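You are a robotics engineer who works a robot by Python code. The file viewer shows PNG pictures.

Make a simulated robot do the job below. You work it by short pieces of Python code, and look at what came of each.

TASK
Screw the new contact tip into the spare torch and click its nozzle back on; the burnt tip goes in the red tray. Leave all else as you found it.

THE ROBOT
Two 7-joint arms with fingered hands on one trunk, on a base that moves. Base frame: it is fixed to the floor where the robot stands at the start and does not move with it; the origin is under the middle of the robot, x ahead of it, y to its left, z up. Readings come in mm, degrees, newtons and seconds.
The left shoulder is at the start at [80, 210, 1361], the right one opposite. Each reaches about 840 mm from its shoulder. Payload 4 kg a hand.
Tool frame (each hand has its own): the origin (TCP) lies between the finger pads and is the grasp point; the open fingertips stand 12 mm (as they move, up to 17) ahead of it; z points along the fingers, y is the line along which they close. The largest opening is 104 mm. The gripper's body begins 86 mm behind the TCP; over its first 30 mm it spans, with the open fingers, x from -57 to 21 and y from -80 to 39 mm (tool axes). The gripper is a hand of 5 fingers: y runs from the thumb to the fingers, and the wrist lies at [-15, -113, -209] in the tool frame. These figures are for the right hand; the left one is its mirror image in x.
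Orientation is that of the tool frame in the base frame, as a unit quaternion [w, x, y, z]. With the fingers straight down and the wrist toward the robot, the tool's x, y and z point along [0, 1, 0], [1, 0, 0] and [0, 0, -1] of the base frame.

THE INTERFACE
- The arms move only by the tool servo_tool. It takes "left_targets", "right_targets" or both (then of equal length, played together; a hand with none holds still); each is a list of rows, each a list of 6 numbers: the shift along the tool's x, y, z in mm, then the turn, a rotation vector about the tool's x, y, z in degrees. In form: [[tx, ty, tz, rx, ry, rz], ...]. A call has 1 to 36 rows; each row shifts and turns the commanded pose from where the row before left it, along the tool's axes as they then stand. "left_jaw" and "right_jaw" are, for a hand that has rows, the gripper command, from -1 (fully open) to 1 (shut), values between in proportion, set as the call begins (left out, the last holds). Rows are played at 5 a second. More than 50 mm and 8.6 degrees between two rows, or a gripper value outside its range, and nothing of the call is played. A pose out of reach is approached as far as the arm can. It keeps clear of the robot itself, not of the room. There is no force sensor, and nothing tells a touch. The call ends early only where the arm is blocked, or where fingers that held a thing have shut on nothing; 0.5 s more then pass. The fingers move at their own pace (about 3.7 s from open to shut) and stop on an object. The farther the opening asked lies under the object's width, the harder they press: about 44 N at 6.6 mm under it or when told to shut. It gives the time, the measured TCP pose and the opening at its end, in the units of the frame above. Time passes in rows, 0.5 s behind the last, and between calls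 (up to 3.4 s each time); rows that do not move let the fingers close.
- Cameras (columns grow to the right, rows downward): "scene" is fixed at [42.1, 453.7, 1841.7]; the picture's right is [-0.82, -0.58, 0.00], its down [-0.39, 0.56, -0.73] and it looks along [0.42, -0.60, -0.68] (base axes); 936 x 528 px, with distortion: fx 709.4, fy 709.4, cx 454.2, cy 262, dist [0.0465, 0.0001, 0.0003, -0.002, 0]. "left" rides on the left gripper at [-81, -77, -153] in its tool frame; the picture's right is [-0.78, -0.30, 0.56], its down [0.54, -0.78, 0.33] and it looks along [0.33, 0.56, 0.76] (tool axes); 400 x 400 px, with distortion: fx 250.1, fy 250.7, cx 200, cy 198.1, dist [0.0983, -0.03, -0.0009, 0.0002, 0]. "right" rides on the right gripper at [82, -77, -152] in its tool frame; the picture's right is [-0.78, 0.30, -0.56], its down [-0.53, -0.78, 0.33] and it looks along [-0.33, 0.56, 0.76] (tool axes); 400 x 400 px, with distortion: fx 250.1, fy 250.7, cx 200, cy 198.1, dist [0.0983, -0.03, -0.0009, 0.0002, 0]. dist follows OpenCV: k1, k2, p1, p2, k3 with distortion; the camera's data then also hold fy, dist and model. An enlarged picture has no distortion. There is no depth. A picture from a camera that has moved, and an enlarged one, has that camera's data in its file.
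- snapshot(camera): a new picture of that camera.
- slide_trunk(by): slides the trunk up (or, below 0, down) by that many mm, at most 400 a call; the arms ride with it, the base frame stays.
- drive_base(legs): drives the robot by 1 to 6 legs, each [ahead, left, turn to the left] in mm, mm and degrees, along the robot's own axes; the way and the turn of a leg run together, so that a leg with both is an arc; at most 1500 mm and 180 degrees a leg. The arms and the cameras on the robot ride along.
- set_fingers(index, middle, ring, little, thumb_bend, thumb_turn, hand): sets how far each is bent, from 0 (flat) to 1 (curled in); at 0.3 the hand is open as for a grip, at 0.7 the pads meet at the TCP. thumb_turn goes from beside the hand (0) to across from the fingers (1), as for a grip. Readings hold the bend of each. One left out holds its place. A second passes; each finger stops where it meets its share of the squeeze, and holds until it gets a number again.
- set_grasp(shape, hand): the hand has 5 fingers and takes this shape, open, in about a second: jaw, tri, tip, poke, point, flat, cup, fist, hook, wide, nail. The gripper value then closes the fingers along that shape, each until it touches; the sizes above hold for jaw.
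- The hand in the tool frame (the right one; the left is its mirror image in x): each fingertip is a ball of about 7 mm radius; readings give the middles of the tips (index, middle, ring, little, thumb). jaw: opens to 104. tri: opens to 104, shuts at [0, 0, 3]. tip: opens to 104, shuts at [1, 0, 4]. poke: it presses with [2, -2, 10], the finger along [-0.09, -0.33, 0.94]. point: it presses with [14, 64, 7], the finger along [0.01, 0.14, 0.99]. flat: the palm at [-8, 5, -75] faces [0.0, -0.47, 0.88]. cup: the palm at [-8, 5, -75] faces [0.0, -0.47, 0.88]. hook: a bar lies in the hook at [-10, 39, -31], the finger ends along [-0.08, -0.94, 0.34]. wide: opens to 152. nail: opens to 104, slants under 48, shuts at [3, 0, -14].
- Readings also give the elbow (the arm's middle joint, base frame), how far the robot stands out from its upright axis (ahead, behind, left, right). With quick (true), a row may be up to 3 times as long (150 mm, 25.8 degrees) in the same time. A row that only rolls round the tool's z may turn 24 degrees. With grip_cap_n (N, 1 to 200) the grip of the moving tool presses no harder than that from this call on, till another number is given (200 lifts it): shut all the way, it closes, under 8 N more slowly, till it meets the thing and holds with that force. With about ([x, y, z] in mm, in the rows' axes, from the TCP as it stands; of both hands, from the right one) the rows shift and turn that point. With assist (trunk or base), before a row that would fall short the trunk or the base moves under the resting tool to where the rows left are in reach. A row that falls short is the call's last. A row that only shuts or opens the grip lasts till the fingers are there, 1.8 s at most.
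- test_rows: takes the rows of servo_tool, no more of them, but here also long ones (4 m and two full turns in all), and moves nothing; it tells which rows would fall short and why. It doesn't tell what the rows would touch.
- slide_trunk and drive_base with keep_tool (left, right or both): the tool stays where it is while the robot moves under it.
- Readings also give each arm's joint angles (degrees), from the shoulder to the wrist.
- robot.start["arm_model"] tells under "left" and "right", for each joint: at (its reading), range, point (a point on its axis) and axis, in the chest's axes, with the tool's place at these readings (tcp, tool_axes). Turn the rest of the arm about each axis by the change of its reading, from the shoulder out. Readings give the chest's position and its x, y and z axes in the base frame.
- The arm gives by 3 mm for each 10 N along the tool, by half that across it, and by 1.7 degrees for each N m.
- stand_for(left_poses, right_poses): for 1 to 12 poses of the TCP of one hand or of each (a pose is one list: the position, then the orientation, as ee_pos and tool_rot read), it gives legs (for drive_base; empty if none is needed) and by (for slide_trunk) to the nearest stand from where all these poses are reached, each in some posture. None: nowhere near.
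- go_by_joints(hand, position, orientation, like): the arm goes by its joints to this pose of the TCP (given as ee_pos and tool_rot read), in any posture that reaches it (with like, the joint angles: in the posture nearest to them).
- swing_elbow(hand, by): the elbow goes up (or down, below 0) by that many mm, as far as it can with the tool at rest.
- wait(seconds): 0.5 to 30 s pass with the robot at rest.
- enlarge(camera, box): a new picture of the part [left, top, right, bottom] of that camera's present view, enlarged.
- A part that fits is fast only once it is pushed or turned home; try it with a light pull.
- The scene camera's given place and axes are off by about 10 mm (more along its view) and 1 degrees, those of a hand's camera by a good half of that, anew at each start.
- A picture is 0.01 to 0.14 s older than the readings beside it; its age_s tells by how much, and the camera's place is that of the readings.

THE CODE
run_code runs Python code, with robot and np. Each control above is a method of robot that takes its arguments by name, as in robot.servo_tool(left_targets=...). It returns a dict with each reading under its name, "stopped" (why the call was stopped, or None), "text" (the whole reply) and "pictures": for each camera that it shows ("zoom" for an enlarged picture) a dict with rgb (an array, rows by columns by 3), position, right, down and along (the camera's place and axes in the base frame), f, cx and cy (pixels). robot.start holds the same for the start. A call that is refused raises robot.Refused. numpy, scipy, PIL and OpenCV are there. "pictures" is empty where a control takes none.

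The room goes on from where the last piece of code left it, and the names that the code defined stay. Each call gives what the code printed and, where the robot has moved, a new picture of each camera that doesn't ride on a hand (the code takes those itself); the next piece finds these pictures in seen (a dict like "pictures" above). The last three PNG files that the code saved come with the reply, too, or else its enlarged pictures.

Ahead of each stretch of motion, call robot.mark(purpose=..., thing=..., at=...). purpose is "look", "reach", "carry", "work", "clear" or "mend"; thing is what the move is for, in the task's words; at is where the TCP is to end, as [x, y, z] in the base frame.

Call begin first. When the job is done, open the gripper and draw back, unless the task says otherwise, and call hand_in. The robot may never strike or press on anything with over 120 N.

Request:
begin()

```text
The code runs in /workdir/runs/start0.
time: 0.0
left_ee_pos: [500.0, 76.2, 1030.4]
left_tool_rot: [0.0, 0.707, 0.707, -0.001]
left_width: 103.6
left_shape: jaw
left_bend: [0.3, 0.3, 0.3, 0.3, 0.3, 0.97]
left_fingertips: [[-5.7, 58.7, 2.6], [10.9, 59.3, 3.8], [27.9, 59.6, -0.1], [42.9, 56.6, -19.4], [-0.4, -58.7, 2.0]]
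left_joint angles: [-15.5, 19.2, -6.7, 101.6, -11.2, -86.0, 19.9]
left_elbow: [158.4, 188.5, 1071.3]
right_ee_pos: [319.1, -286.8, 1114.4]
right_tool_rot: [-0.001, 0.707, 0.707, 0.001]
right_width: 104.0
right_shape: jaw
right_bend: [0.3, 0.3, 0.3, 0.3, 0.3, 0.97]
right_fingertips: [[5.9, 57.8, 3.2], [-10.4, 58.5, 4.0], [-27.5, 58.6, 0.4], [-43.0, 57.0, -19.7], [-0.3, -59.3, 2.0]]
right_joint angles: [17.6, 5.6, 19.5, 142.2, 21.8, -115.1, -22.4]
right_elbow: [92.6, -207.5, 1057.6]
trunk travel left (down, up): [-736.0, 104.0]
robot x, y, heading: [2.6, 0.2, -0.0]
stands out: [577.0, 270.0, 289.0, 349.0]
chest position: [2.4, -1.1, 1361.6]
chest axes: [[1.0, 0.0, -0.0018], [0.0, 1.0, 0.0004], [0.0018, -0.0004, 1.0]]
at 0 s; pictures: scene
```

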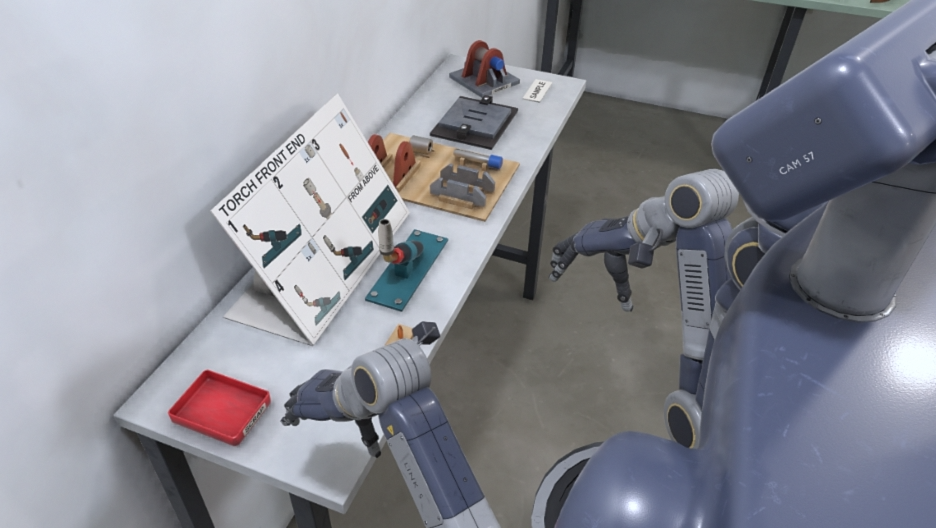

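```python
from PIL import Image
import json
def sv(p,name,scale=1):
    im=Image.fromarray(p['rgb'])
    if scale!=1: im=im.resize((int(im.width*scale),int(im.height*scale)),Image.LANCZOS)
    im.save(name)
r=robot.enlarge(camera='scene',box=[200,85,420,350]); z1=r['pictures']['zoom']; sv(z1,'card.png')
print({k:v for k,v in z1.items() if k!='rgb'}, z1['rgb'].shape)
r=robot.enlarge(camera='scene',box=[350,205,470,355]); z2=r['pictures']['zoom']; sv(z2,'torch.png')
L=robot.snapshot(camera='left')['pictures']['left'];R=robot.snapshot(camera='right')['pictures']['right']
Image.fromarray(np.hstack([L['rgb'],R['rgb']])).resize((1600,800),Image.LANCZOS).save('hands.png')
print(robot.start.keys())
print(robot.start['arm_model'])
print({k:v for k,v in L.items() if k!='rgb'})
```

```text
{'position': array([  42.1,  453.7, 1841.7]), 'right': array([-0.8162, -0.5777,  0.    ]), 'down': array([-0.3939,  0.5566, -0.7315]), 'along': array([ 0.4226, -0.597 , -0.6819]), 'f': 1410.3, 'cx': 752.3, 'cy': 350.8, 'age_s': 0.081} (526, 936, 3)
dict_keys(['stopped', 'text', 'time', 'left_ee_pos', 'left_tool_rot', 'left_width', 'left_shape', 'left_bend', 'left_fingertips', 'left_joint angles', 'left_elbow', 'right_ee_pos', 'right_tool_rot', 'right_width', 'right_shape', 'right_bend', 'right_fingertips', 'right_joint angles', 'right_elbow', 'trunk travel left (down, up)', 'robot x, y, heading', 'stands out', 'chest position', 'chest axes', 'pictures', 'arm_model'])
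{'left': {'at': [-15.53, 19.19, -6.72, 101.56, -11.19, -85.97, 19.86], 'range': [[-107.0, 107.0], [-66.0, 124.0], [-147.0, 147.0], [2.0, 147.0], [-164.0, 164.0], [-115.0, 115.0], [-172.0, 172.0]], 'point': [[77.5, 210.6, 70.1], [77.6, 210.6, 0.1], [106.3, 202.6, -84.8], [155.7, 191.3, -289.6], [221.8, 162.0, -223.4], [383.1, 92.9, -119.2], [425.3, 92.9, -175.0]], 'axis': [[-0.0018, 0.0004, 1.0], [-0.2677, -0.9635, -0.0001], [-0.3184, 0.0884, 0.9438], [-0.3723, -0.9273, -0.0387], [-0.7903, 0.3387, -0.5106], [-0.2708, -0.9406, -0.2047], [-0.6038, 0.0004, 0.7971]], 'slides': [False, False, False, False, False, False, False], 'tcp': [497.0, 77.8, -328.2], 'tool_axes': [[0.0, 1.0, -0.0004], [1.0, 0.0, 0.0025], [0.0025, -0.0004, -1.0]]}, 'right': {'at': [17.6, 5.6, 19.55, 142.16, 21.85, -115.06, -22.42], 'range': [[-107.0, 107.0], [-66.0, 124.0], [-147.0, 147.0], [2.0, 147.0], [-164.0, 164.0], [-115.0, 115.0], [-172.0, 172.0]], 'point': [[77.5, -209.4, 70.3], [77.6, -209.4, 0.3], [86.1, -212.1, -89.2], [90.2, -206.3, -300.1], [116.0, -229.7, -208.4], [199.9, -300.2, -36.4], [242.2, -300.2, -92.2]], 'axis': [[0.0018, -0.0004, -1.0], [-0.3023, -0.9532, -0.0001], [0.0947, -0.0299, -0.9951], [-0.6022, -0.7976, -0.0334], [0.4114, -0.3459, 0.8432], [-0.3044, -0.9242, -0.2306], [0.6039, 0.0, -0.7971]], 'slides': [False, False, False, False, False, False, False], 'tcp': [313.9, -285.2, -245.3], 'tool_axes': [[0.0004, 1.0, 0.0003], [1.0, -0.0004, 0.0026], [0.0026, 0.0003, -1.0]]}}
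{'position': array([ 424.3,   -4.1, 1182.9]), 'right': array([-0.2969, -0.776 , -0.5565]), 'down': array([-0.7767,  0.5354, -0.332 ]), 'along': array([ 0.5556,  0.3336, -0.7616]), 'f': 250.1, 'cx': 200.0, 'cy': 198.1, 'fy': 250.7, 'dist': array([ 0.0983, -0.03  , -0.0009,  0.0002,  0.    ]), 'model': 'radial', 'age_s': 0.024}
at 0 s; pictures: card.png, torch.png, hands.png
```

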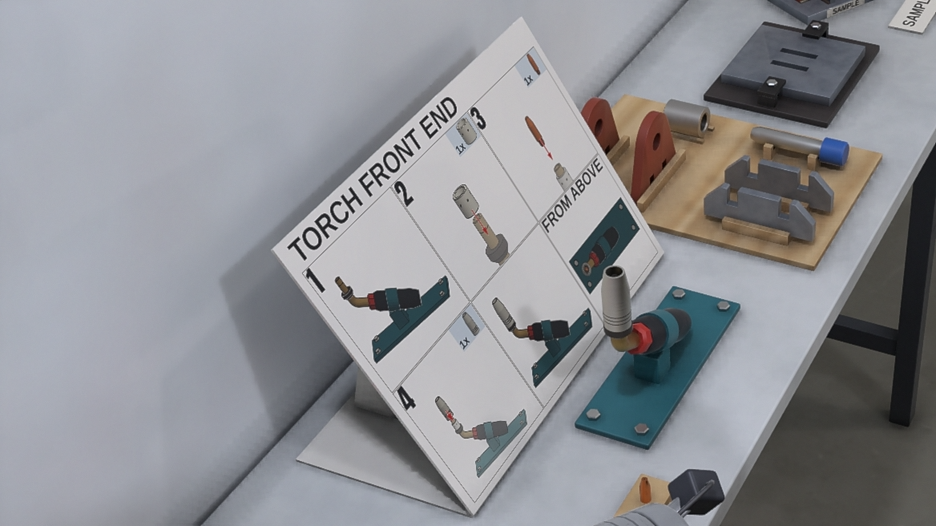

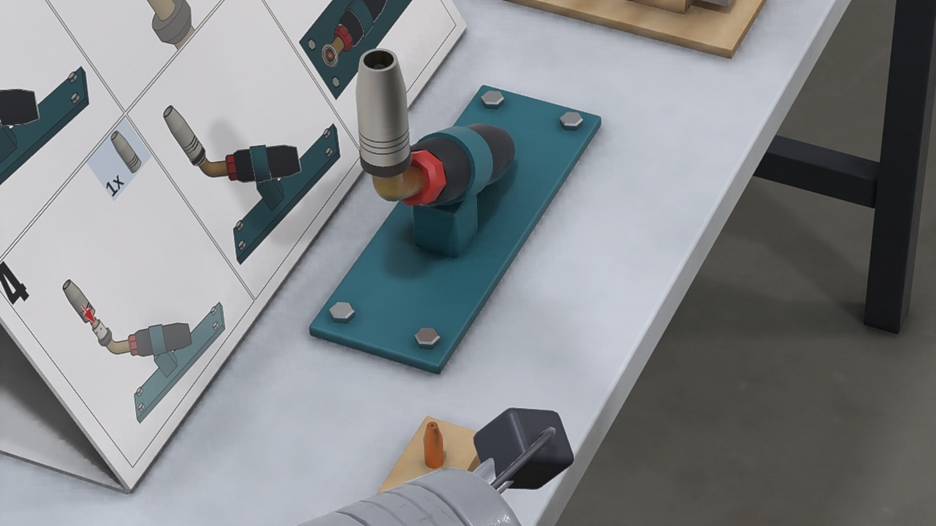

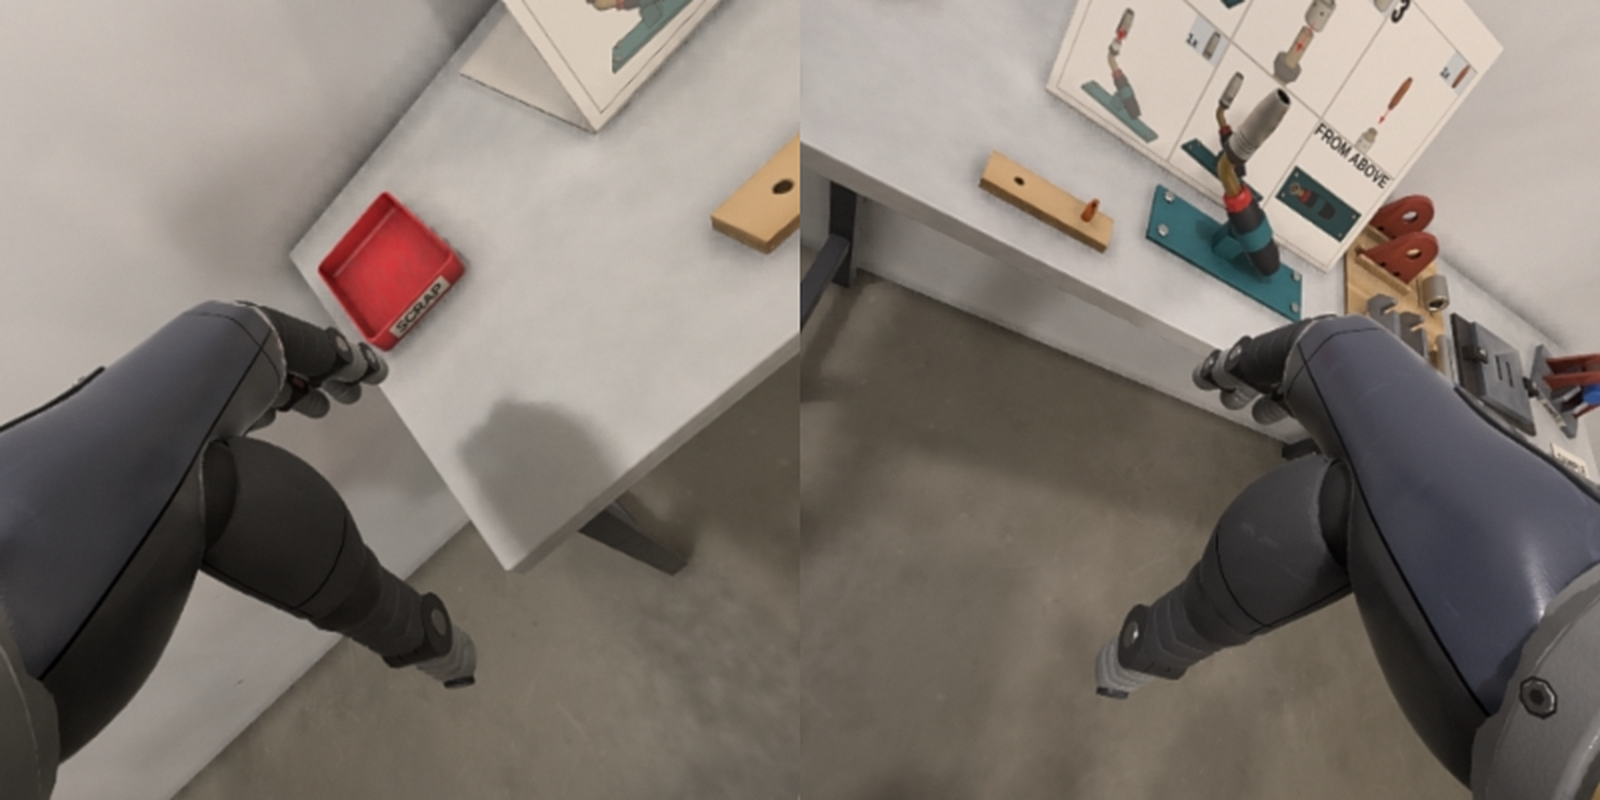

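```python
def zoom(cam,box,name=None):
    p=robot.enlarge(camera=cam,box=[int(b) for b in box])['pictures']['zoom']
    if name: sv(p,name)
    return p
a=zoom('scene',[260,130,360,240],'a.png')
b=zoom('scene',[300,95,410,205],'b.png')
c=zoom('right',[110,0,330,170],'c.png')
print(c['rgb'].shape)
```

```text
(400, 400, 3)
at 0 s; pictures: a.png, b.png, c.png
```

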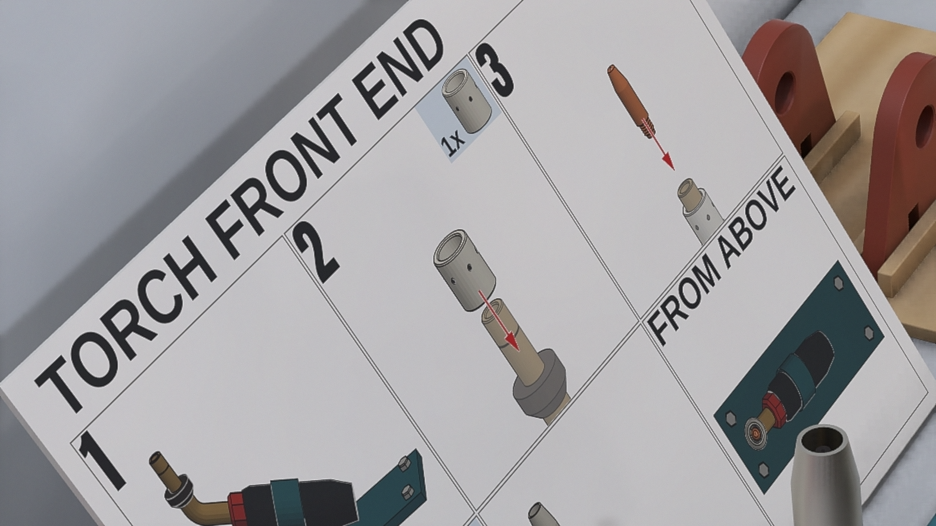

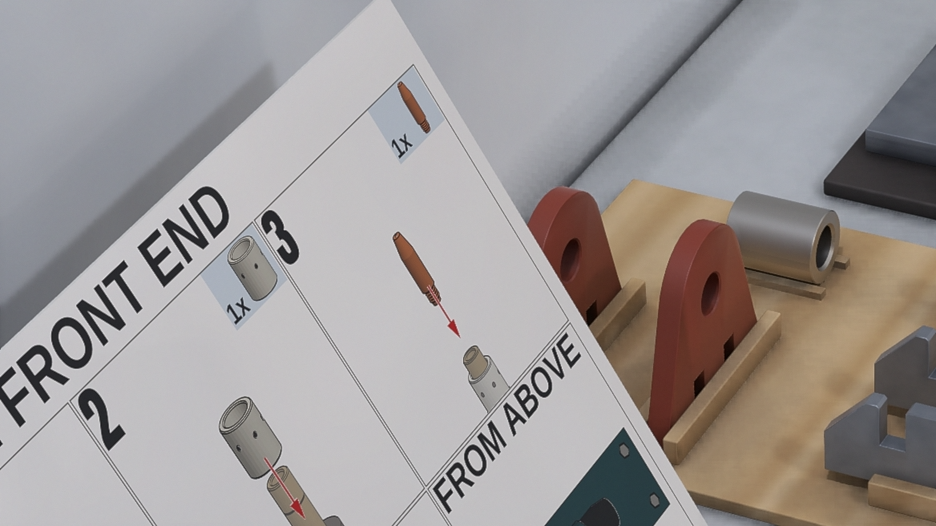

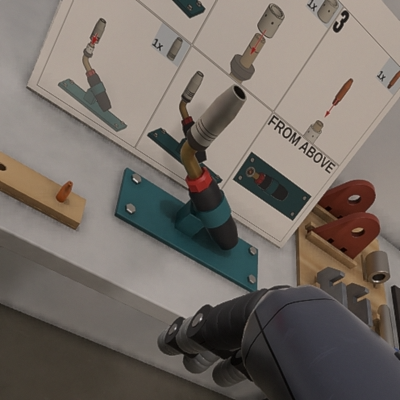

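```python
import cv2
from scipy.spatial.transform import Rotation as Rot
def ray(p,u,v):
    f=p['f'];fy=p.get('fy',f)
    if 'dist' in p and p['dist'] is not None:
        K=np.array([[f,0,p['cx']],[0,fy,p['cy']],[0,0,1.]])
        x,y=cv2.undistortPoints(np.array([[[u,v]]],float),K,np.array(p['dist'],float))[0,0]
    else: x,y=(u-p['cx'])/f,(v-p['cy'])/fy
    d=np.array(p['right'])*x+np.array(p['down'])*y+np.array(p['along'])
    return np.array(p['position'],float),d/np.linalg.norm(d)
def proj(p,X):
    X=np.array(X,float)-p['position']
    c=np.array([X@p['right'],X@p['down'],X@p['along']])
    f=p['f'];fy=p.get('fy',f)
    K=np.array([[f,0,p['cx']],[0,fy,p['cy']],[0,0,1.]])
    d=np.array(p['dist'],float) if p.get('dist') is not None else np.zeros(5)
    return cv2.projectPoints(c.reshape(1,1,3),np.zeros(3),np.zeros(3),K,d)[0][0,0]
def tri(rays):
    A=np.zeros((3,3));b=np.zeros(3)
    for o,d in rays:
        M=np.eye(3)-np.outer(d,d);A+=M;b+=M@o
    X=np.linalg.solve(A,b)
    return X,[float(np.linalg.norm(np.cross(X-o,d))) for o,d in rays]
def atz(r,z):
    o,d=r;return o+d*(z-o[2])/d[2]
s1=zoom('scene',[350,210,450,310],'a.png')
r1=zoom('right',[170,35,260,165]);r2=zoom('right',[85,65,165,135]); 
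Image.fromarray(np.hstack([r1['rgb'],r2['rgb']])).resize((1600,800),Image.LANCZOS).save('b.png')
s2=zoom('scene',[360,280,440,368],'c.png')
print(s1['f'],r1['f'],r2['f'],s2['f'])
```

```text
3730.8 805.1 1278.6 4245.3
at 0 s; pictures: a.png, b.png, c.png
```

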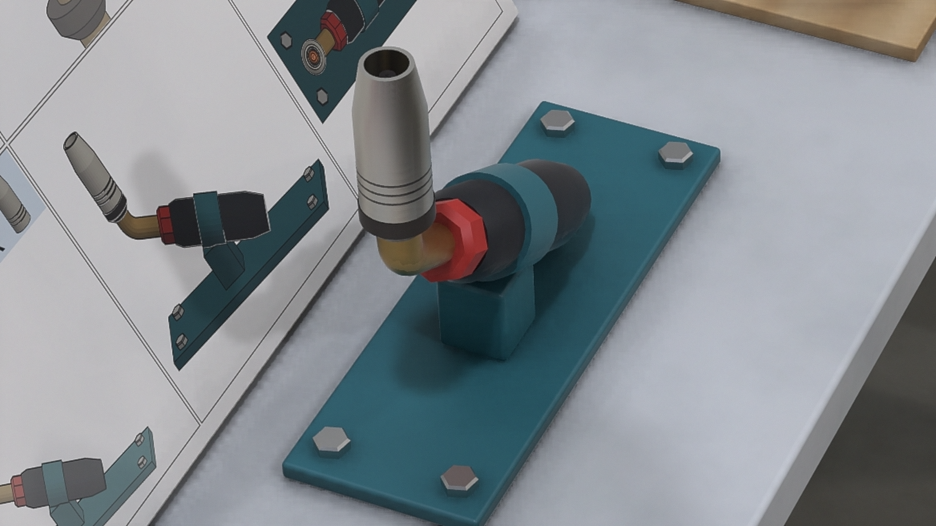

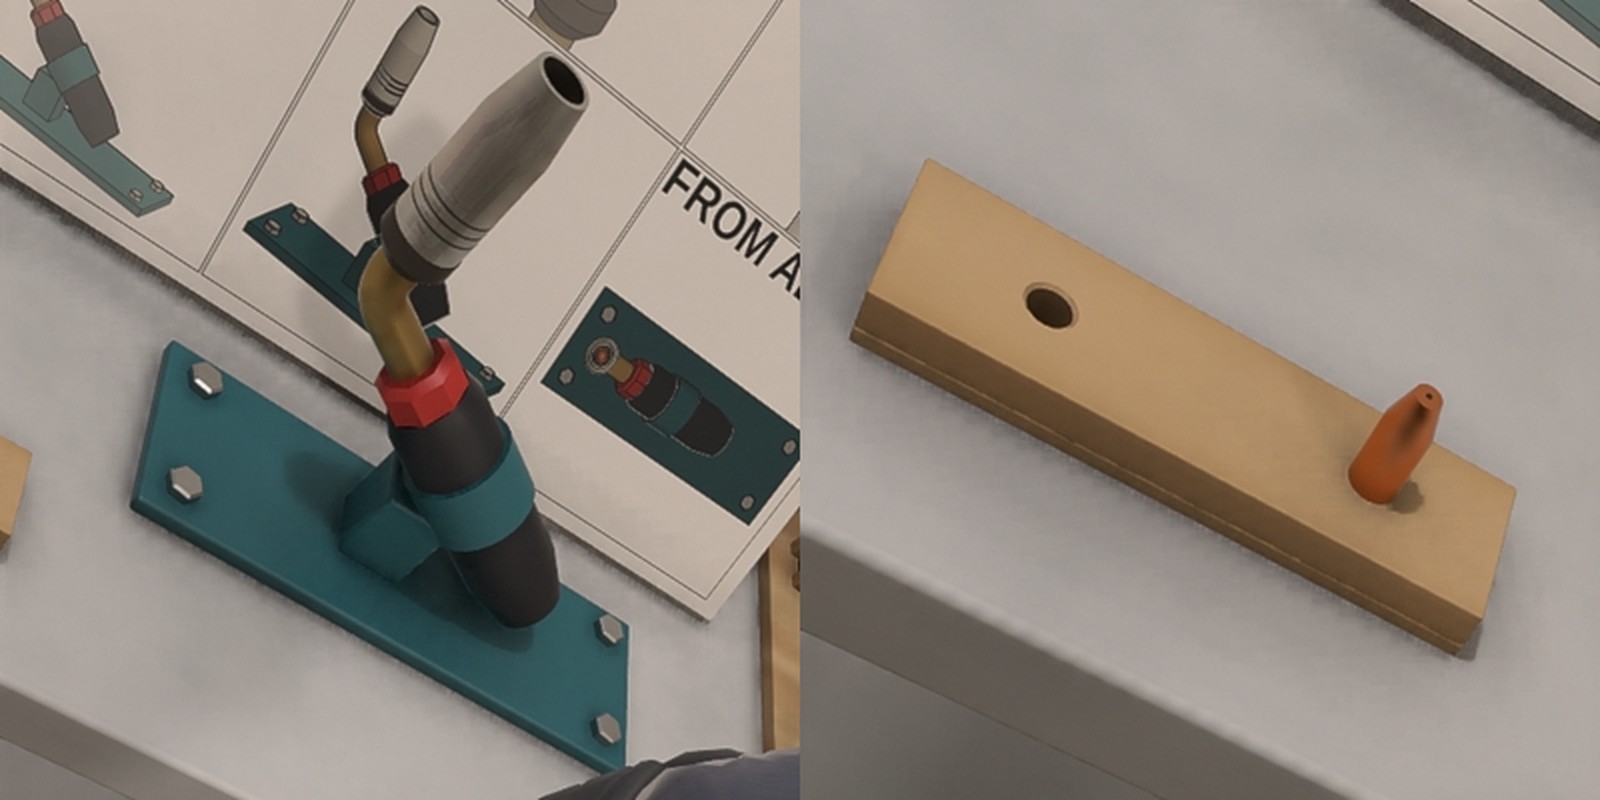

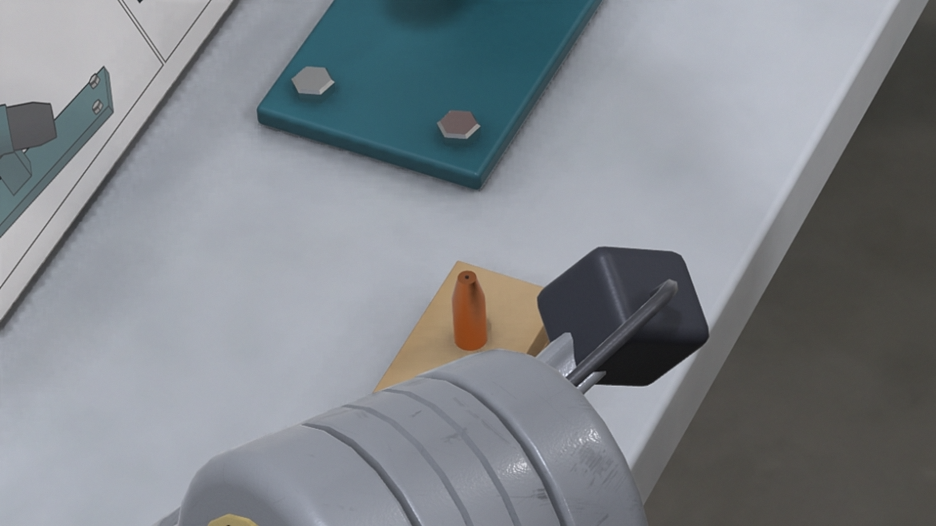

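```python
def h(u,v): return ((u+.5)/2-.5,(v+.5)/2-.5)
pts={'noztop':[(s1,386,63),(r1,*h(564,81))],
'boltA':[(s1,331,437),(r1,*h(205,377))],
'boltB':[(s1,459,476),(r1,*h(186,482))],
'boltC':[(s1,557,119),(r1,*h(611,628))],
'boltD':[(s1,675,151),(r1,*h(607,728))],
'tiptop':[(s2,467,277),(r2,*h(1429-800,396))],
'tipbase':[(s2,470.5,338),(r2,*h(1374-800,483))],
'blockcorner':[(s2,459,261),(r2,*h(1515-800,489))],
}
for k,v in pts.items():
    X,e=tri([ray(*a) for a in v]);print(k,X.round(1),np.round(e,1))
l1=zoom('left',[330,55,400,135]); l2=zoom('left',[150,85,245,180])
Image.fromarray(np.hstack([l1['rgb'],l2['rgb']])).resize((1600,800),Image.LANCZOS).save('b.png')
```

```text
noztop [ 700.7 -266.6 1047.7] [9.3 9.3]
boltA [ 728.2 -245.7  870.4] [9.3 9.3]
boltB [ 679.1 -258.6  868.6] [9.6 9.6]
boltC [ 765.3 -434.9  875.4] [10.9 10.9]
boltD [ 716.  -447.2  874.2] [10.7 10.7]
tiptop [ 618.9 -188.4  896.9] [9.2 9.2]
tipbase [ 620.1 -188.7  868. ] [9.2 9.2]
blockcorner [ 641.8 -211.1  869.3] [9.5 9.5]
at 0 s; pictures: b.png
```

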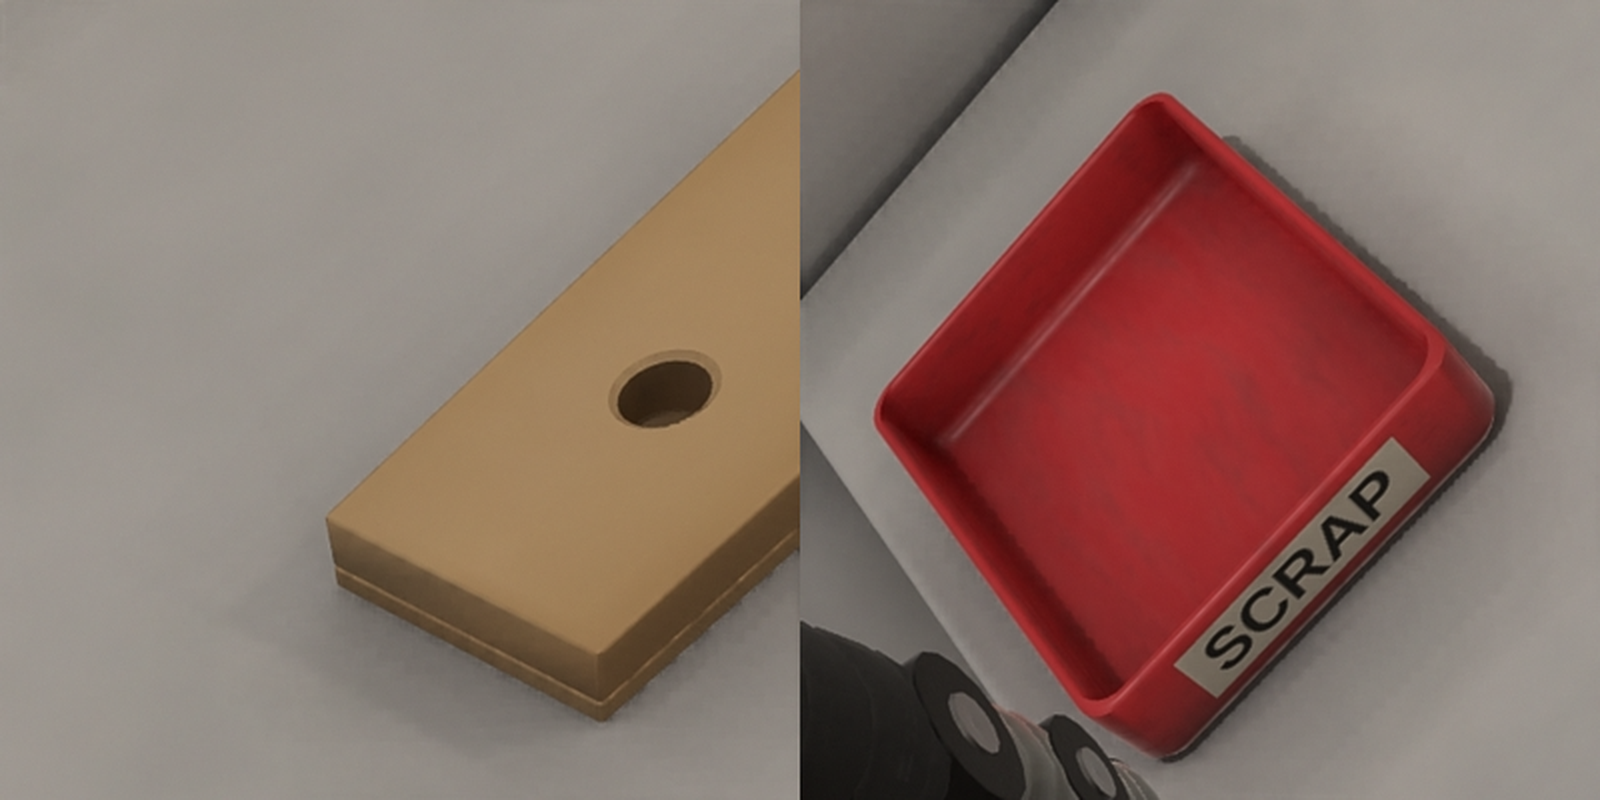

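```python
def Rq(q): return Rot.from_quat([q[1],q[2],q[3],q[0]]).as_matrix()
def qR(R):
    q=Rot.from_matrix(R).as_quat();return [float(q[3]),float(q[0]),float(q[1]),float(q[2])]
def pose(r,hd): return np.array(r[hd+'_ee_pos'],float),Rq(r[hd+'_tool_rot'])
S0=robot.start
sc0=S0['pictures']['scene']
def tipsW(r,hd):
    p,R=pose(r,hd);return [p+R@np.array(t) for t in r[hd+'_fingertips']]
def draw(p,Xs,scale=1,col=(0,255,0),rad=None):
    im=cv2.resize(p['rgb'],None,fx=scale,fy=scale,interpolation=cv2.INTER_CUBIC).copy()
    for X in Xs:
        u,v=(proj(p,X)+.5)*scale-.5
        if abs(u)>5000 or abs(v)>5000: continue
        cv2.drawMarker(im,(int(round(u)),int(round(v))),col,cv2.MARKER_CROSS,9,1)
        if rad: cv2.circle(im,(int(round(u)),int(round(v))),int(rad*p['f']*scale/((np.array(X)-p['position'])@p['along'])),col,1)
    return im
s3=zoom('scene',[265,375,415,470]);s4=zoom('scene',[530,225,660,320])
Image.fromarray(np.vstack([draw(s3,tipsW(S0,'left'),rad=7),draw(s4,tipsW(S0,'right'),rad=7)])).save('a.png')
l3=zoom('left',[135,150,205,220]);l4=zoom('left',[185,285,255,355])
r3=zoom('right',[190,150,260,220]);r4=zoom('right',[130,285,200,355])
Image.fromarray(np.vstack([np.hstack([draw(l3,tipsW(S0,'left'),1.5,rad=7),draw(l4,tipsW(S0,'left'),1.5,rad=7)]),np.hstack([draw(r3,tipsW(S0,'right'),1.5,rad=7),draw(r4,tipsW(S0,'right'),1.5,rad=7)])])).save('b.png')
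s5=zoom('scene',[100,310,400,520],'c.png')
```

```text
at 0 s; pictures: a.png, b.png, c.png
```

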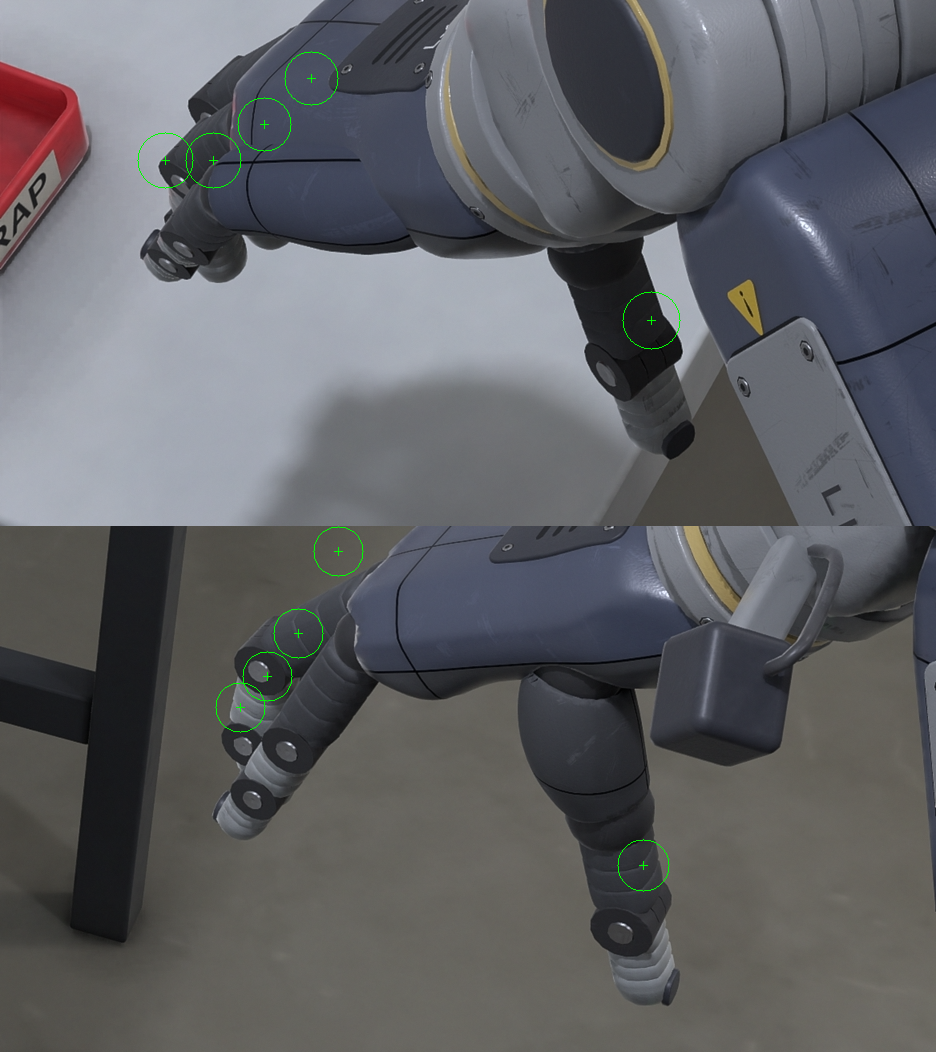

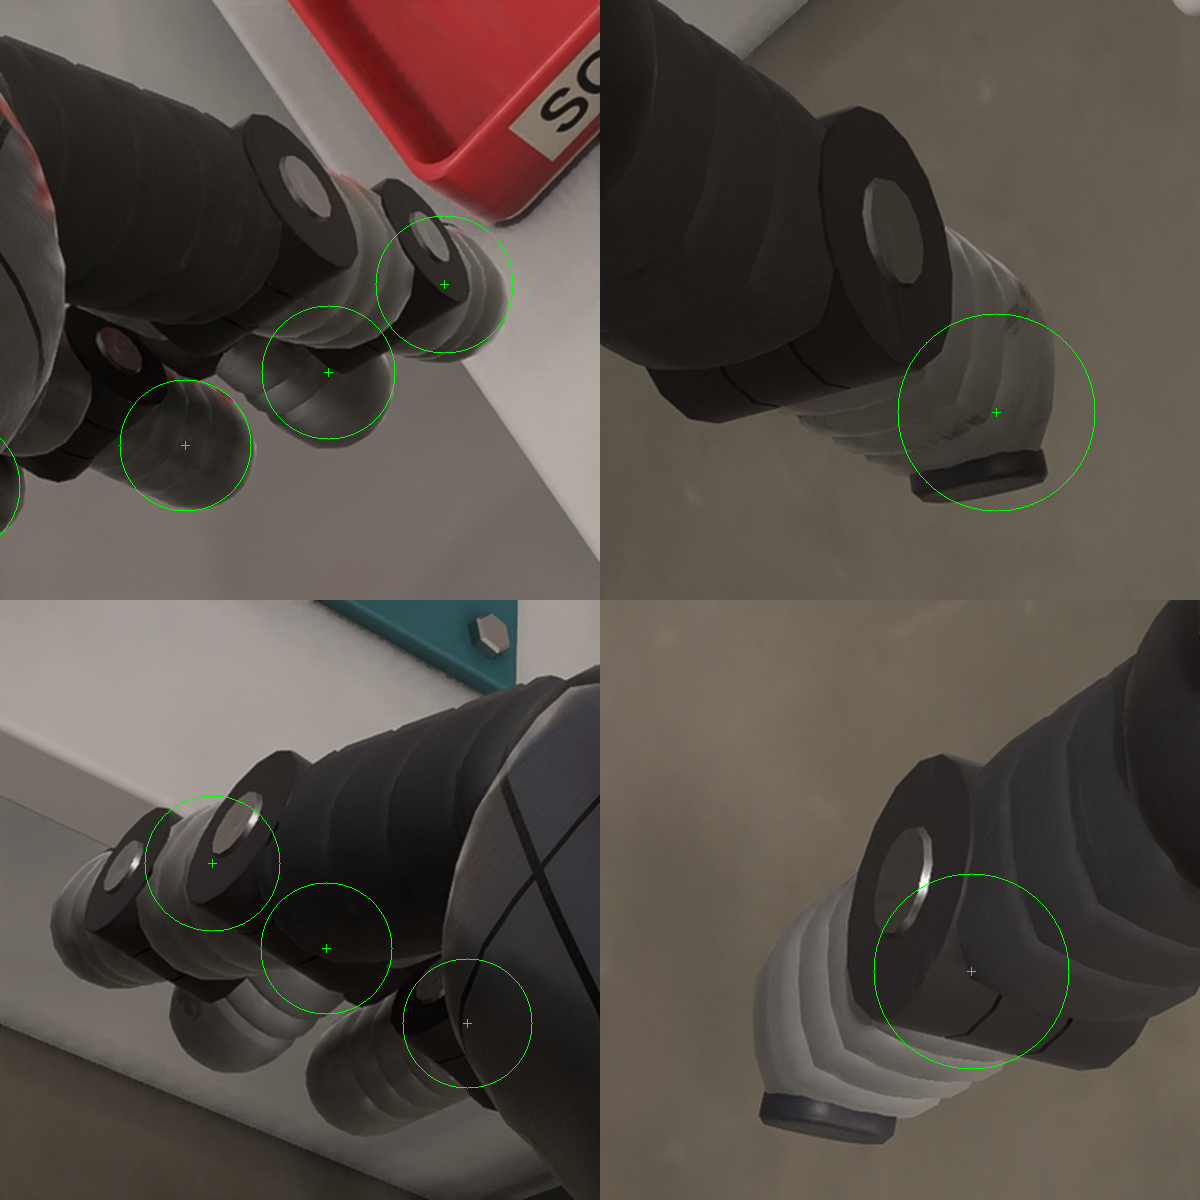

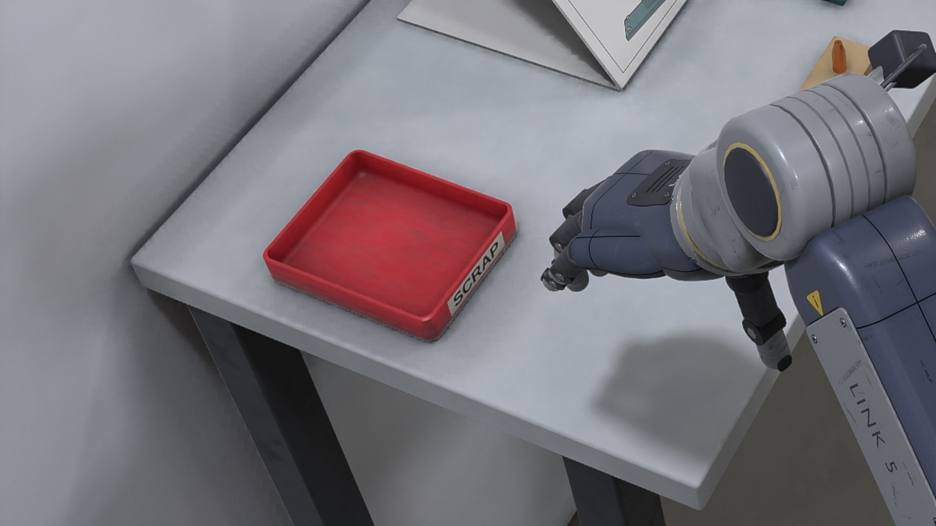

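```python
from scipy.optimize import least_squares
CAL={c:np.zeros(6) for c in ['scene','left','right']}
def cor(cam,p,cal=None):
    x=(cal or CAL)[cam]
    R=np.array([p['right'],p['down'],p['along']],float).T
    U,_,Vt=np.linalg.svd(R);R=U@Vt
    R2=R@Rot.from_rotvec(np.radians(x[3:])).as_matrix()
    q=dict(p);q['position']=np.array(p['position'])+R@x[:3];q['right'],q['down'],q['along']=R2.T
    return q
def sc(u,v,s): return ((u+.5)/s-.5,(v+.5)/s-.5)
OBS=[] # cam,pic,u,v,name-or-xyz,sigma(mm)
TL=tipsW(S0,'left');TR=tipsW(S0,'right')
OBS+=[('scene',s3,167,257,TL[0],.8),('scene',s3,220,255,TL[1],.8),('scene',s3,659,428,TL[4],1.),('scene',s4,241,287,TR[0],.8),('scene',s4,646,453,TR[4],1.)]
OBS+=[('left',l3,*sc(440,294,1.5),TL[0],.7),('left',l3,*sc(327,382,1.5),TL[1],.7),('left',l3,*sc(190,446,1.5),TL[2],.7),('left',l4,*sc(358,385,1.5),TL[4],1.2)]
OBS+=[('right',r3,*sc(118,320,1.5),TR[0],.7),('right',r3,*sc(235,407,1.5),TR[1],.7),('right',r3,*sc(371,471,1.5),TR[2],.7),('right',r4,*sc(251,425,1.5),TR[4],1.2)]
for k,v in pts.items():
    OBS+=[('scene',*v[0],k,.5),('right',*v[1],k,.5)]
OBS+=[('left',l1,*h(665,389),'hole',.5),('right',r2,*h(251,305),'hole',.5),
('left',l1,*h(328,518),'bc1',.6),('right',r2,*h(128,158),'bc1',.6),
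('left',l1,*h(598,655),'bc2',.6),('right',r2,*h(68,292),'bc2',.6),
('left',l1,*h(604,722),'bc2low',.7),('right',r2,*h(50,339),'bc2low',.7),
('scene',s5,620,91,'card',1.),('left',L,*h(596,132),'card',1.5),('right',R,*h(247,89),'card',1.5),
('scene',s5,131,261,'tab1',1.5),('left',L,*h(290,256),'tab1',2),
('scene',s5,698,489,'tab2',1.5),('left',L,*h(507,571),'tab2',2),
('scene',s5,357,151,'tr1',1.5),('left',l2,*h(358,94),'tr1',1.5),
('scene',s5,264,256,'tr2',1.5),('left',l2,*h(75,412),'tr2',1.5),
('scene',s5,430,322,'tr3',1.5),('left',l2,*h(297,714),'tr3',1.5),
('scene',s5,513,206,'tr4',1.5),('left',l2,*h(645,345),'tr4',1.5)]
PT={}
def bundle(extra=None,verbose=True):
    names=sorted({o[4] for o in OBS if isinstance(o[4],str)})
    names=[n for n in names if sum(1 for o in OBS if isinstance(o[4],str) and o[4]==n)>1]
    for n in names:
        if n not in PT: PT[n]=tri([ray(cor(o[0],o[1]),o[2],o[3]) for o in OBS if isinstance(o[4],str) and o[4]==n])[0]
    obs=[o for o in OBS if not isinstance(o[4],str) or o[4] in names]
    pre=[]
    for o in obs:
        q=cor(o[0],o[1],{o[0]:np.zeros(6)});Rm=np.array([q['right'],q['down'],q['along']]).T
        oo,d=ray(q,o[2],o[3]);pre.append((oo,Rm,Rm.T@d))
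    cams=['scene','left','right']
    x0=np.concatenate([CAL[c] for c in cams]+[PT[n] for n in names])
    def res(x):
        cal={c:x[6*i:6*i+6] for i,c in enumerate(cams)};P={n:x[18+3*i:21+3*i] for i,n in enumerate(names)}
        dR={c:Rot.from_rotvec(np.radians(cal[c][3:])).as_matrix() for c in cams}
        out=[]
        for o,(oo,Rm,dc) in zip(obs,pre):
            X=P[o[4]] if isinstance(o[4],str) else o[4]
            c=dR[o[0]].T@(Rm.T@(X-oo)-cal[o[0]][:3])
            out+=list((c[:2]-dc[:2]/dc[2]*c[2])/o[5])
        for c in cams:
            k=1 if c=='scene' else .6
            out+=list(cal[c][:3]/(np.array([10,10,15])*k))+list(cal[c][3:]/k)
        if extra: out+=list(extra(P))
        return np.array(out)
    s=least_squares(res,x0)
    for i,c in enumerate(cams): CAL[c]=s.x[6*i:6*i+6]
    C=np.linalg.inv(s.jac.T@s.jac);sd=np.sqrt(np.diag(C))
    for i,n in enumerate(names):
        PT[n]=s.x[18+3*i:21+3*i]
        if verbose: print(n,PT[n].round(1),sd[18+3*i:21+3*i].round(1))
    print({c:CAL[c].round(2) for c in cams},'cost',s.cost)
    for i,o in enumerate(obs):
        e=np.hypot(*s.fun[2*i:2*i+2])
        if e>2: print('  big',i,o[0],o[4] if isinstance(o[4],str) else 'known',round(e*o[5],2))
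def extra(P): return [(P['boltA'][2]-P['boltB'][2])/.3,(P['boltC'][2]-P['boltB'][2])/.3,(P['boltD'][2]-P['boltB'][2])/.3,(P['bc1'][2]-P['blockcorner'][2])/.3,(P['bc2'][2]-P['blockcorner'][2])/.3,(P['hole'][2]-P['blockcorner'][2])/.3,(P['tab1'][2]-P['bc2low'][2])/1.5,(P['tab2'][2]-P['bc2low'][2])/1.5]
bundle(extra)
```

```text
bc1 [ 599.9 -108.3  913.3] [1.8 1.5 2. ]
bc2 [ 567.2 -115.5  913.3] [1.6 1.5 2. ]
bc2low [ 567.3 -115.8  900. ] [1.7 1.5 2.1]
blockcorner [ 623.  -219.3  913.4] [1.9 1.7 2. ]
boltA [ 703.5 -252.5  915.2] [2.5 2.  2.4]
boltB [ 656.2 -263.5  915.2] [2.3 2.  2.4]
boltC [ 744.  -435.7  915.3] [3.2 3.1 2.5]
boltD [ 696.4 -446.3  915.2] [2.9 3.  2.4]
card [ 715.  -103.1  905.5] [2.8 1.9 2.9]
hole [ 589.5 -138.   913.4] [1.7 1.6 2. ]
noztop [ 685.1 -272.5 1075.9] [1.8 1.6 1.8]
tab1 [866.1 169.2 899.3] [3.2 1.8 2.4]
tab2 [481.2  88.1 901. ] [1.6 1.4 2.3]
tipbase [ 601.  -197.5  914.5] [1.8 1.6 2.1]
tiptop [ 600.9 -197.1  940.1] [1.7 1.5 2. ]
tr1 [800.5  42.6 925.2] [3.7 1.6 3.4]
tr2 [782.5 129.4 924.5] [3.2 1.5 3.1]
tr3 [665.4 105.7 929.1] [2.6 1.3 3. ]
tr4 [685.3  19.2 930.3] [3.2 1.5 3.7]
{'scene': array([-14.2 ,  -0.59,  48.27,   1.43,   1.2 ,  -0.06]), 'left': array([ -4.2 ,   2.67, -17.2 ,   0.91,   1.59,   0.2 ]), 'right': array([ 7.58, -7.57, -7.68, -0.42,  0.37,  0.09])} cost 561.6353353934932
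  big 0 scene known 19.24
  big 1 scene known 8.3
  big 2 scene known 17.5
  big 3 scene known 1.97
  big 4 scene known 3.71
  big 5 left known 1.49
  big 8 left known 6.65
at 0 s; pictures: none, as the robot has not moved
```

```python
OBS[0]=('scene',s3,169,255,TL[3],1.);OBS[1]=('scene',s3,220,255,TL[2],.8)
for c in CAL: CAL[c]=np.zeros(6)
PT.clear()
bundle(extra)
```

```text
bc1 [ 619.2 -103.1  891.3] [1.9 1.5 2.1]
bc2 [ 584.8 -111.2  891.3] [1.7 1.5 2.1]
bc2low [ 585.2 -111.3  877.2] [1.8 1.6 2.2]
blockcorner [ 645.8 -219.2  891.3] [2.  1.8 2.1]
boltA [ 734.5 -254.4  890. ] [2.7 2.1 2.5]
boltB [ 684.2 -266.7  889.9] [2.4 2.1 2.5]
boltC [ 779.9 -448.5  889.9] [3.4 3.2 2.6]
boltD [ 729.2 -460.3  889.9] [3.1 3.1 2.6]
card [744.9 -95.6 879.6] [2.9 1.9 3. ]
hole [ 608.6 -134.2  891.3] [1.8 1.6 2.1]
noztop [ 713.2 -276.  1062.6] [1.9 1.6 1.9]
tab1 [902.4 199.1 876.6] [3.4 2.  2.4]
tab2 [491.3 103.  877.1] [1.7 1.4 2.4]
tipbase [ 623.  -196.8  891.2] [2.  1.7 2.2]
tiptop [ 622.5 -196.4  918.9] [1.9 1.6 2. ]
tr1 [835.7  60.9 901. ] [3.7 1.7 3.4]
tr2 [814.6 153.9 901.8] [3.2 1.7 3.1]
tr3 [690.7 125.4 903.8] [2.6 1.4 3. ]
tr4 [714.1  32.6 903.5] [3.3 1.5 3.6]
{'scene': array([ -4.75, -11.48,  -6.35,   0.88,   0.12,  -0.45]), 'left': array([ 2.36, -0.52, -7.6 ,  0.08, -0.36, -0.32]), 'right': array([ 8.12, -5.95, -4.22, -0.1 ,  0.32, -0.28])} cost 13.748876240051025
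at 0 s; pictures: none, as the robot has not moved
```

```python
def projN(p,Xs):
    X=np.array(Xs,float).reshape(-1,3)-p['position']
    c=np.stack([X@p['right'],X@p['down'],X@p['along']],1)
    f=p['f'];fy=p.get('fy',f)
    K=np.array([[f,0,p['cx']],[0,fy,p['cy']],[0,0,1.]])
    d=np.array(p['dist'],float) if p.get('dist') is not None else np.zeros(5)
    return cv2.projectPoints(c.reshape(-1,1,3),np.zeros(3),np.zeros(3),K,d)[0][:,0]
def circ(C,ax,r,n=48):
    ax=np.array(ax,float);ax/=np.linalg.norm(ax);a=np.cross(ax,[1,0,0.01]);a/=np.linalg.norm(a);b=np.cross(ax,a)
    t=np.linspace(0,2*np.pi,n);return np.array(C)+r*(np.outer(np.cos(t),a)+np.outer(np.sin(t),b))
def over(cam,p,C,prof,ax=(0,0,1),scale=1,im=None,col=(0,255,0)):
    q=cor(cam,p)
    if im is None: im=cv2.resize(p['rgb'],None,fx=scale,fy=scale,interpolation=cv2.INTER_CUBIC).copy()
    for dz,r in prof:
        uv=(projN(q,circ(np.array(C)+dz*np.array(ax),ax,r))+.5)*scale-.5
        cv2.polylines(im,[np.round(uv*16).astype(np.int32)],True,col,1,cv2.LINE_AA,4)
    return im
def zat(cam,X,w):
    p=robot.snapshot(camera=cam)['pictures'][cam]
    u,v=proj(cor(cam,p),X)
    H,W=p['rgb'].shape[:2]
    hw=w/2*W/H;hh=w/2
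    u=min(max(u,hw),W-hw);v=min(max(v,hh),H-hh)
    return zoom(cam,[round(u-hw),round(v-hh),round(u+hw),round(v+hh)])
NOZ=[(0,9.5),(-26,13),(-70,13)]
n_s=zat('scene',PT['noztop']-[0,0,40],88);n_r=zat('right',PT['noztop']-[0,0,40],67)
a=over('scene',n_s,PT['noztop'],NOZ,scale=1.52)[:800,350:1050];b=over('right',n_r,PT['noztop'],NOZ,scale=2)
Image.fromarray(np.hstack([a,b])).save('a.png')
TIP=[(0,2.7),(-9,5),(-27.6,5)]
a=over('scene',s2,PT['tiptop'],TIP,scale=4)[830:1630,1500:2250];b=over('right',r2,PT['tiptop'],TIP,scale=4)[500:1300,800:1600]
Image.fromarray(np.hstack([a,b])).save('b.png')
```

```text
at 0 s; pictures: a.png, b.png
```

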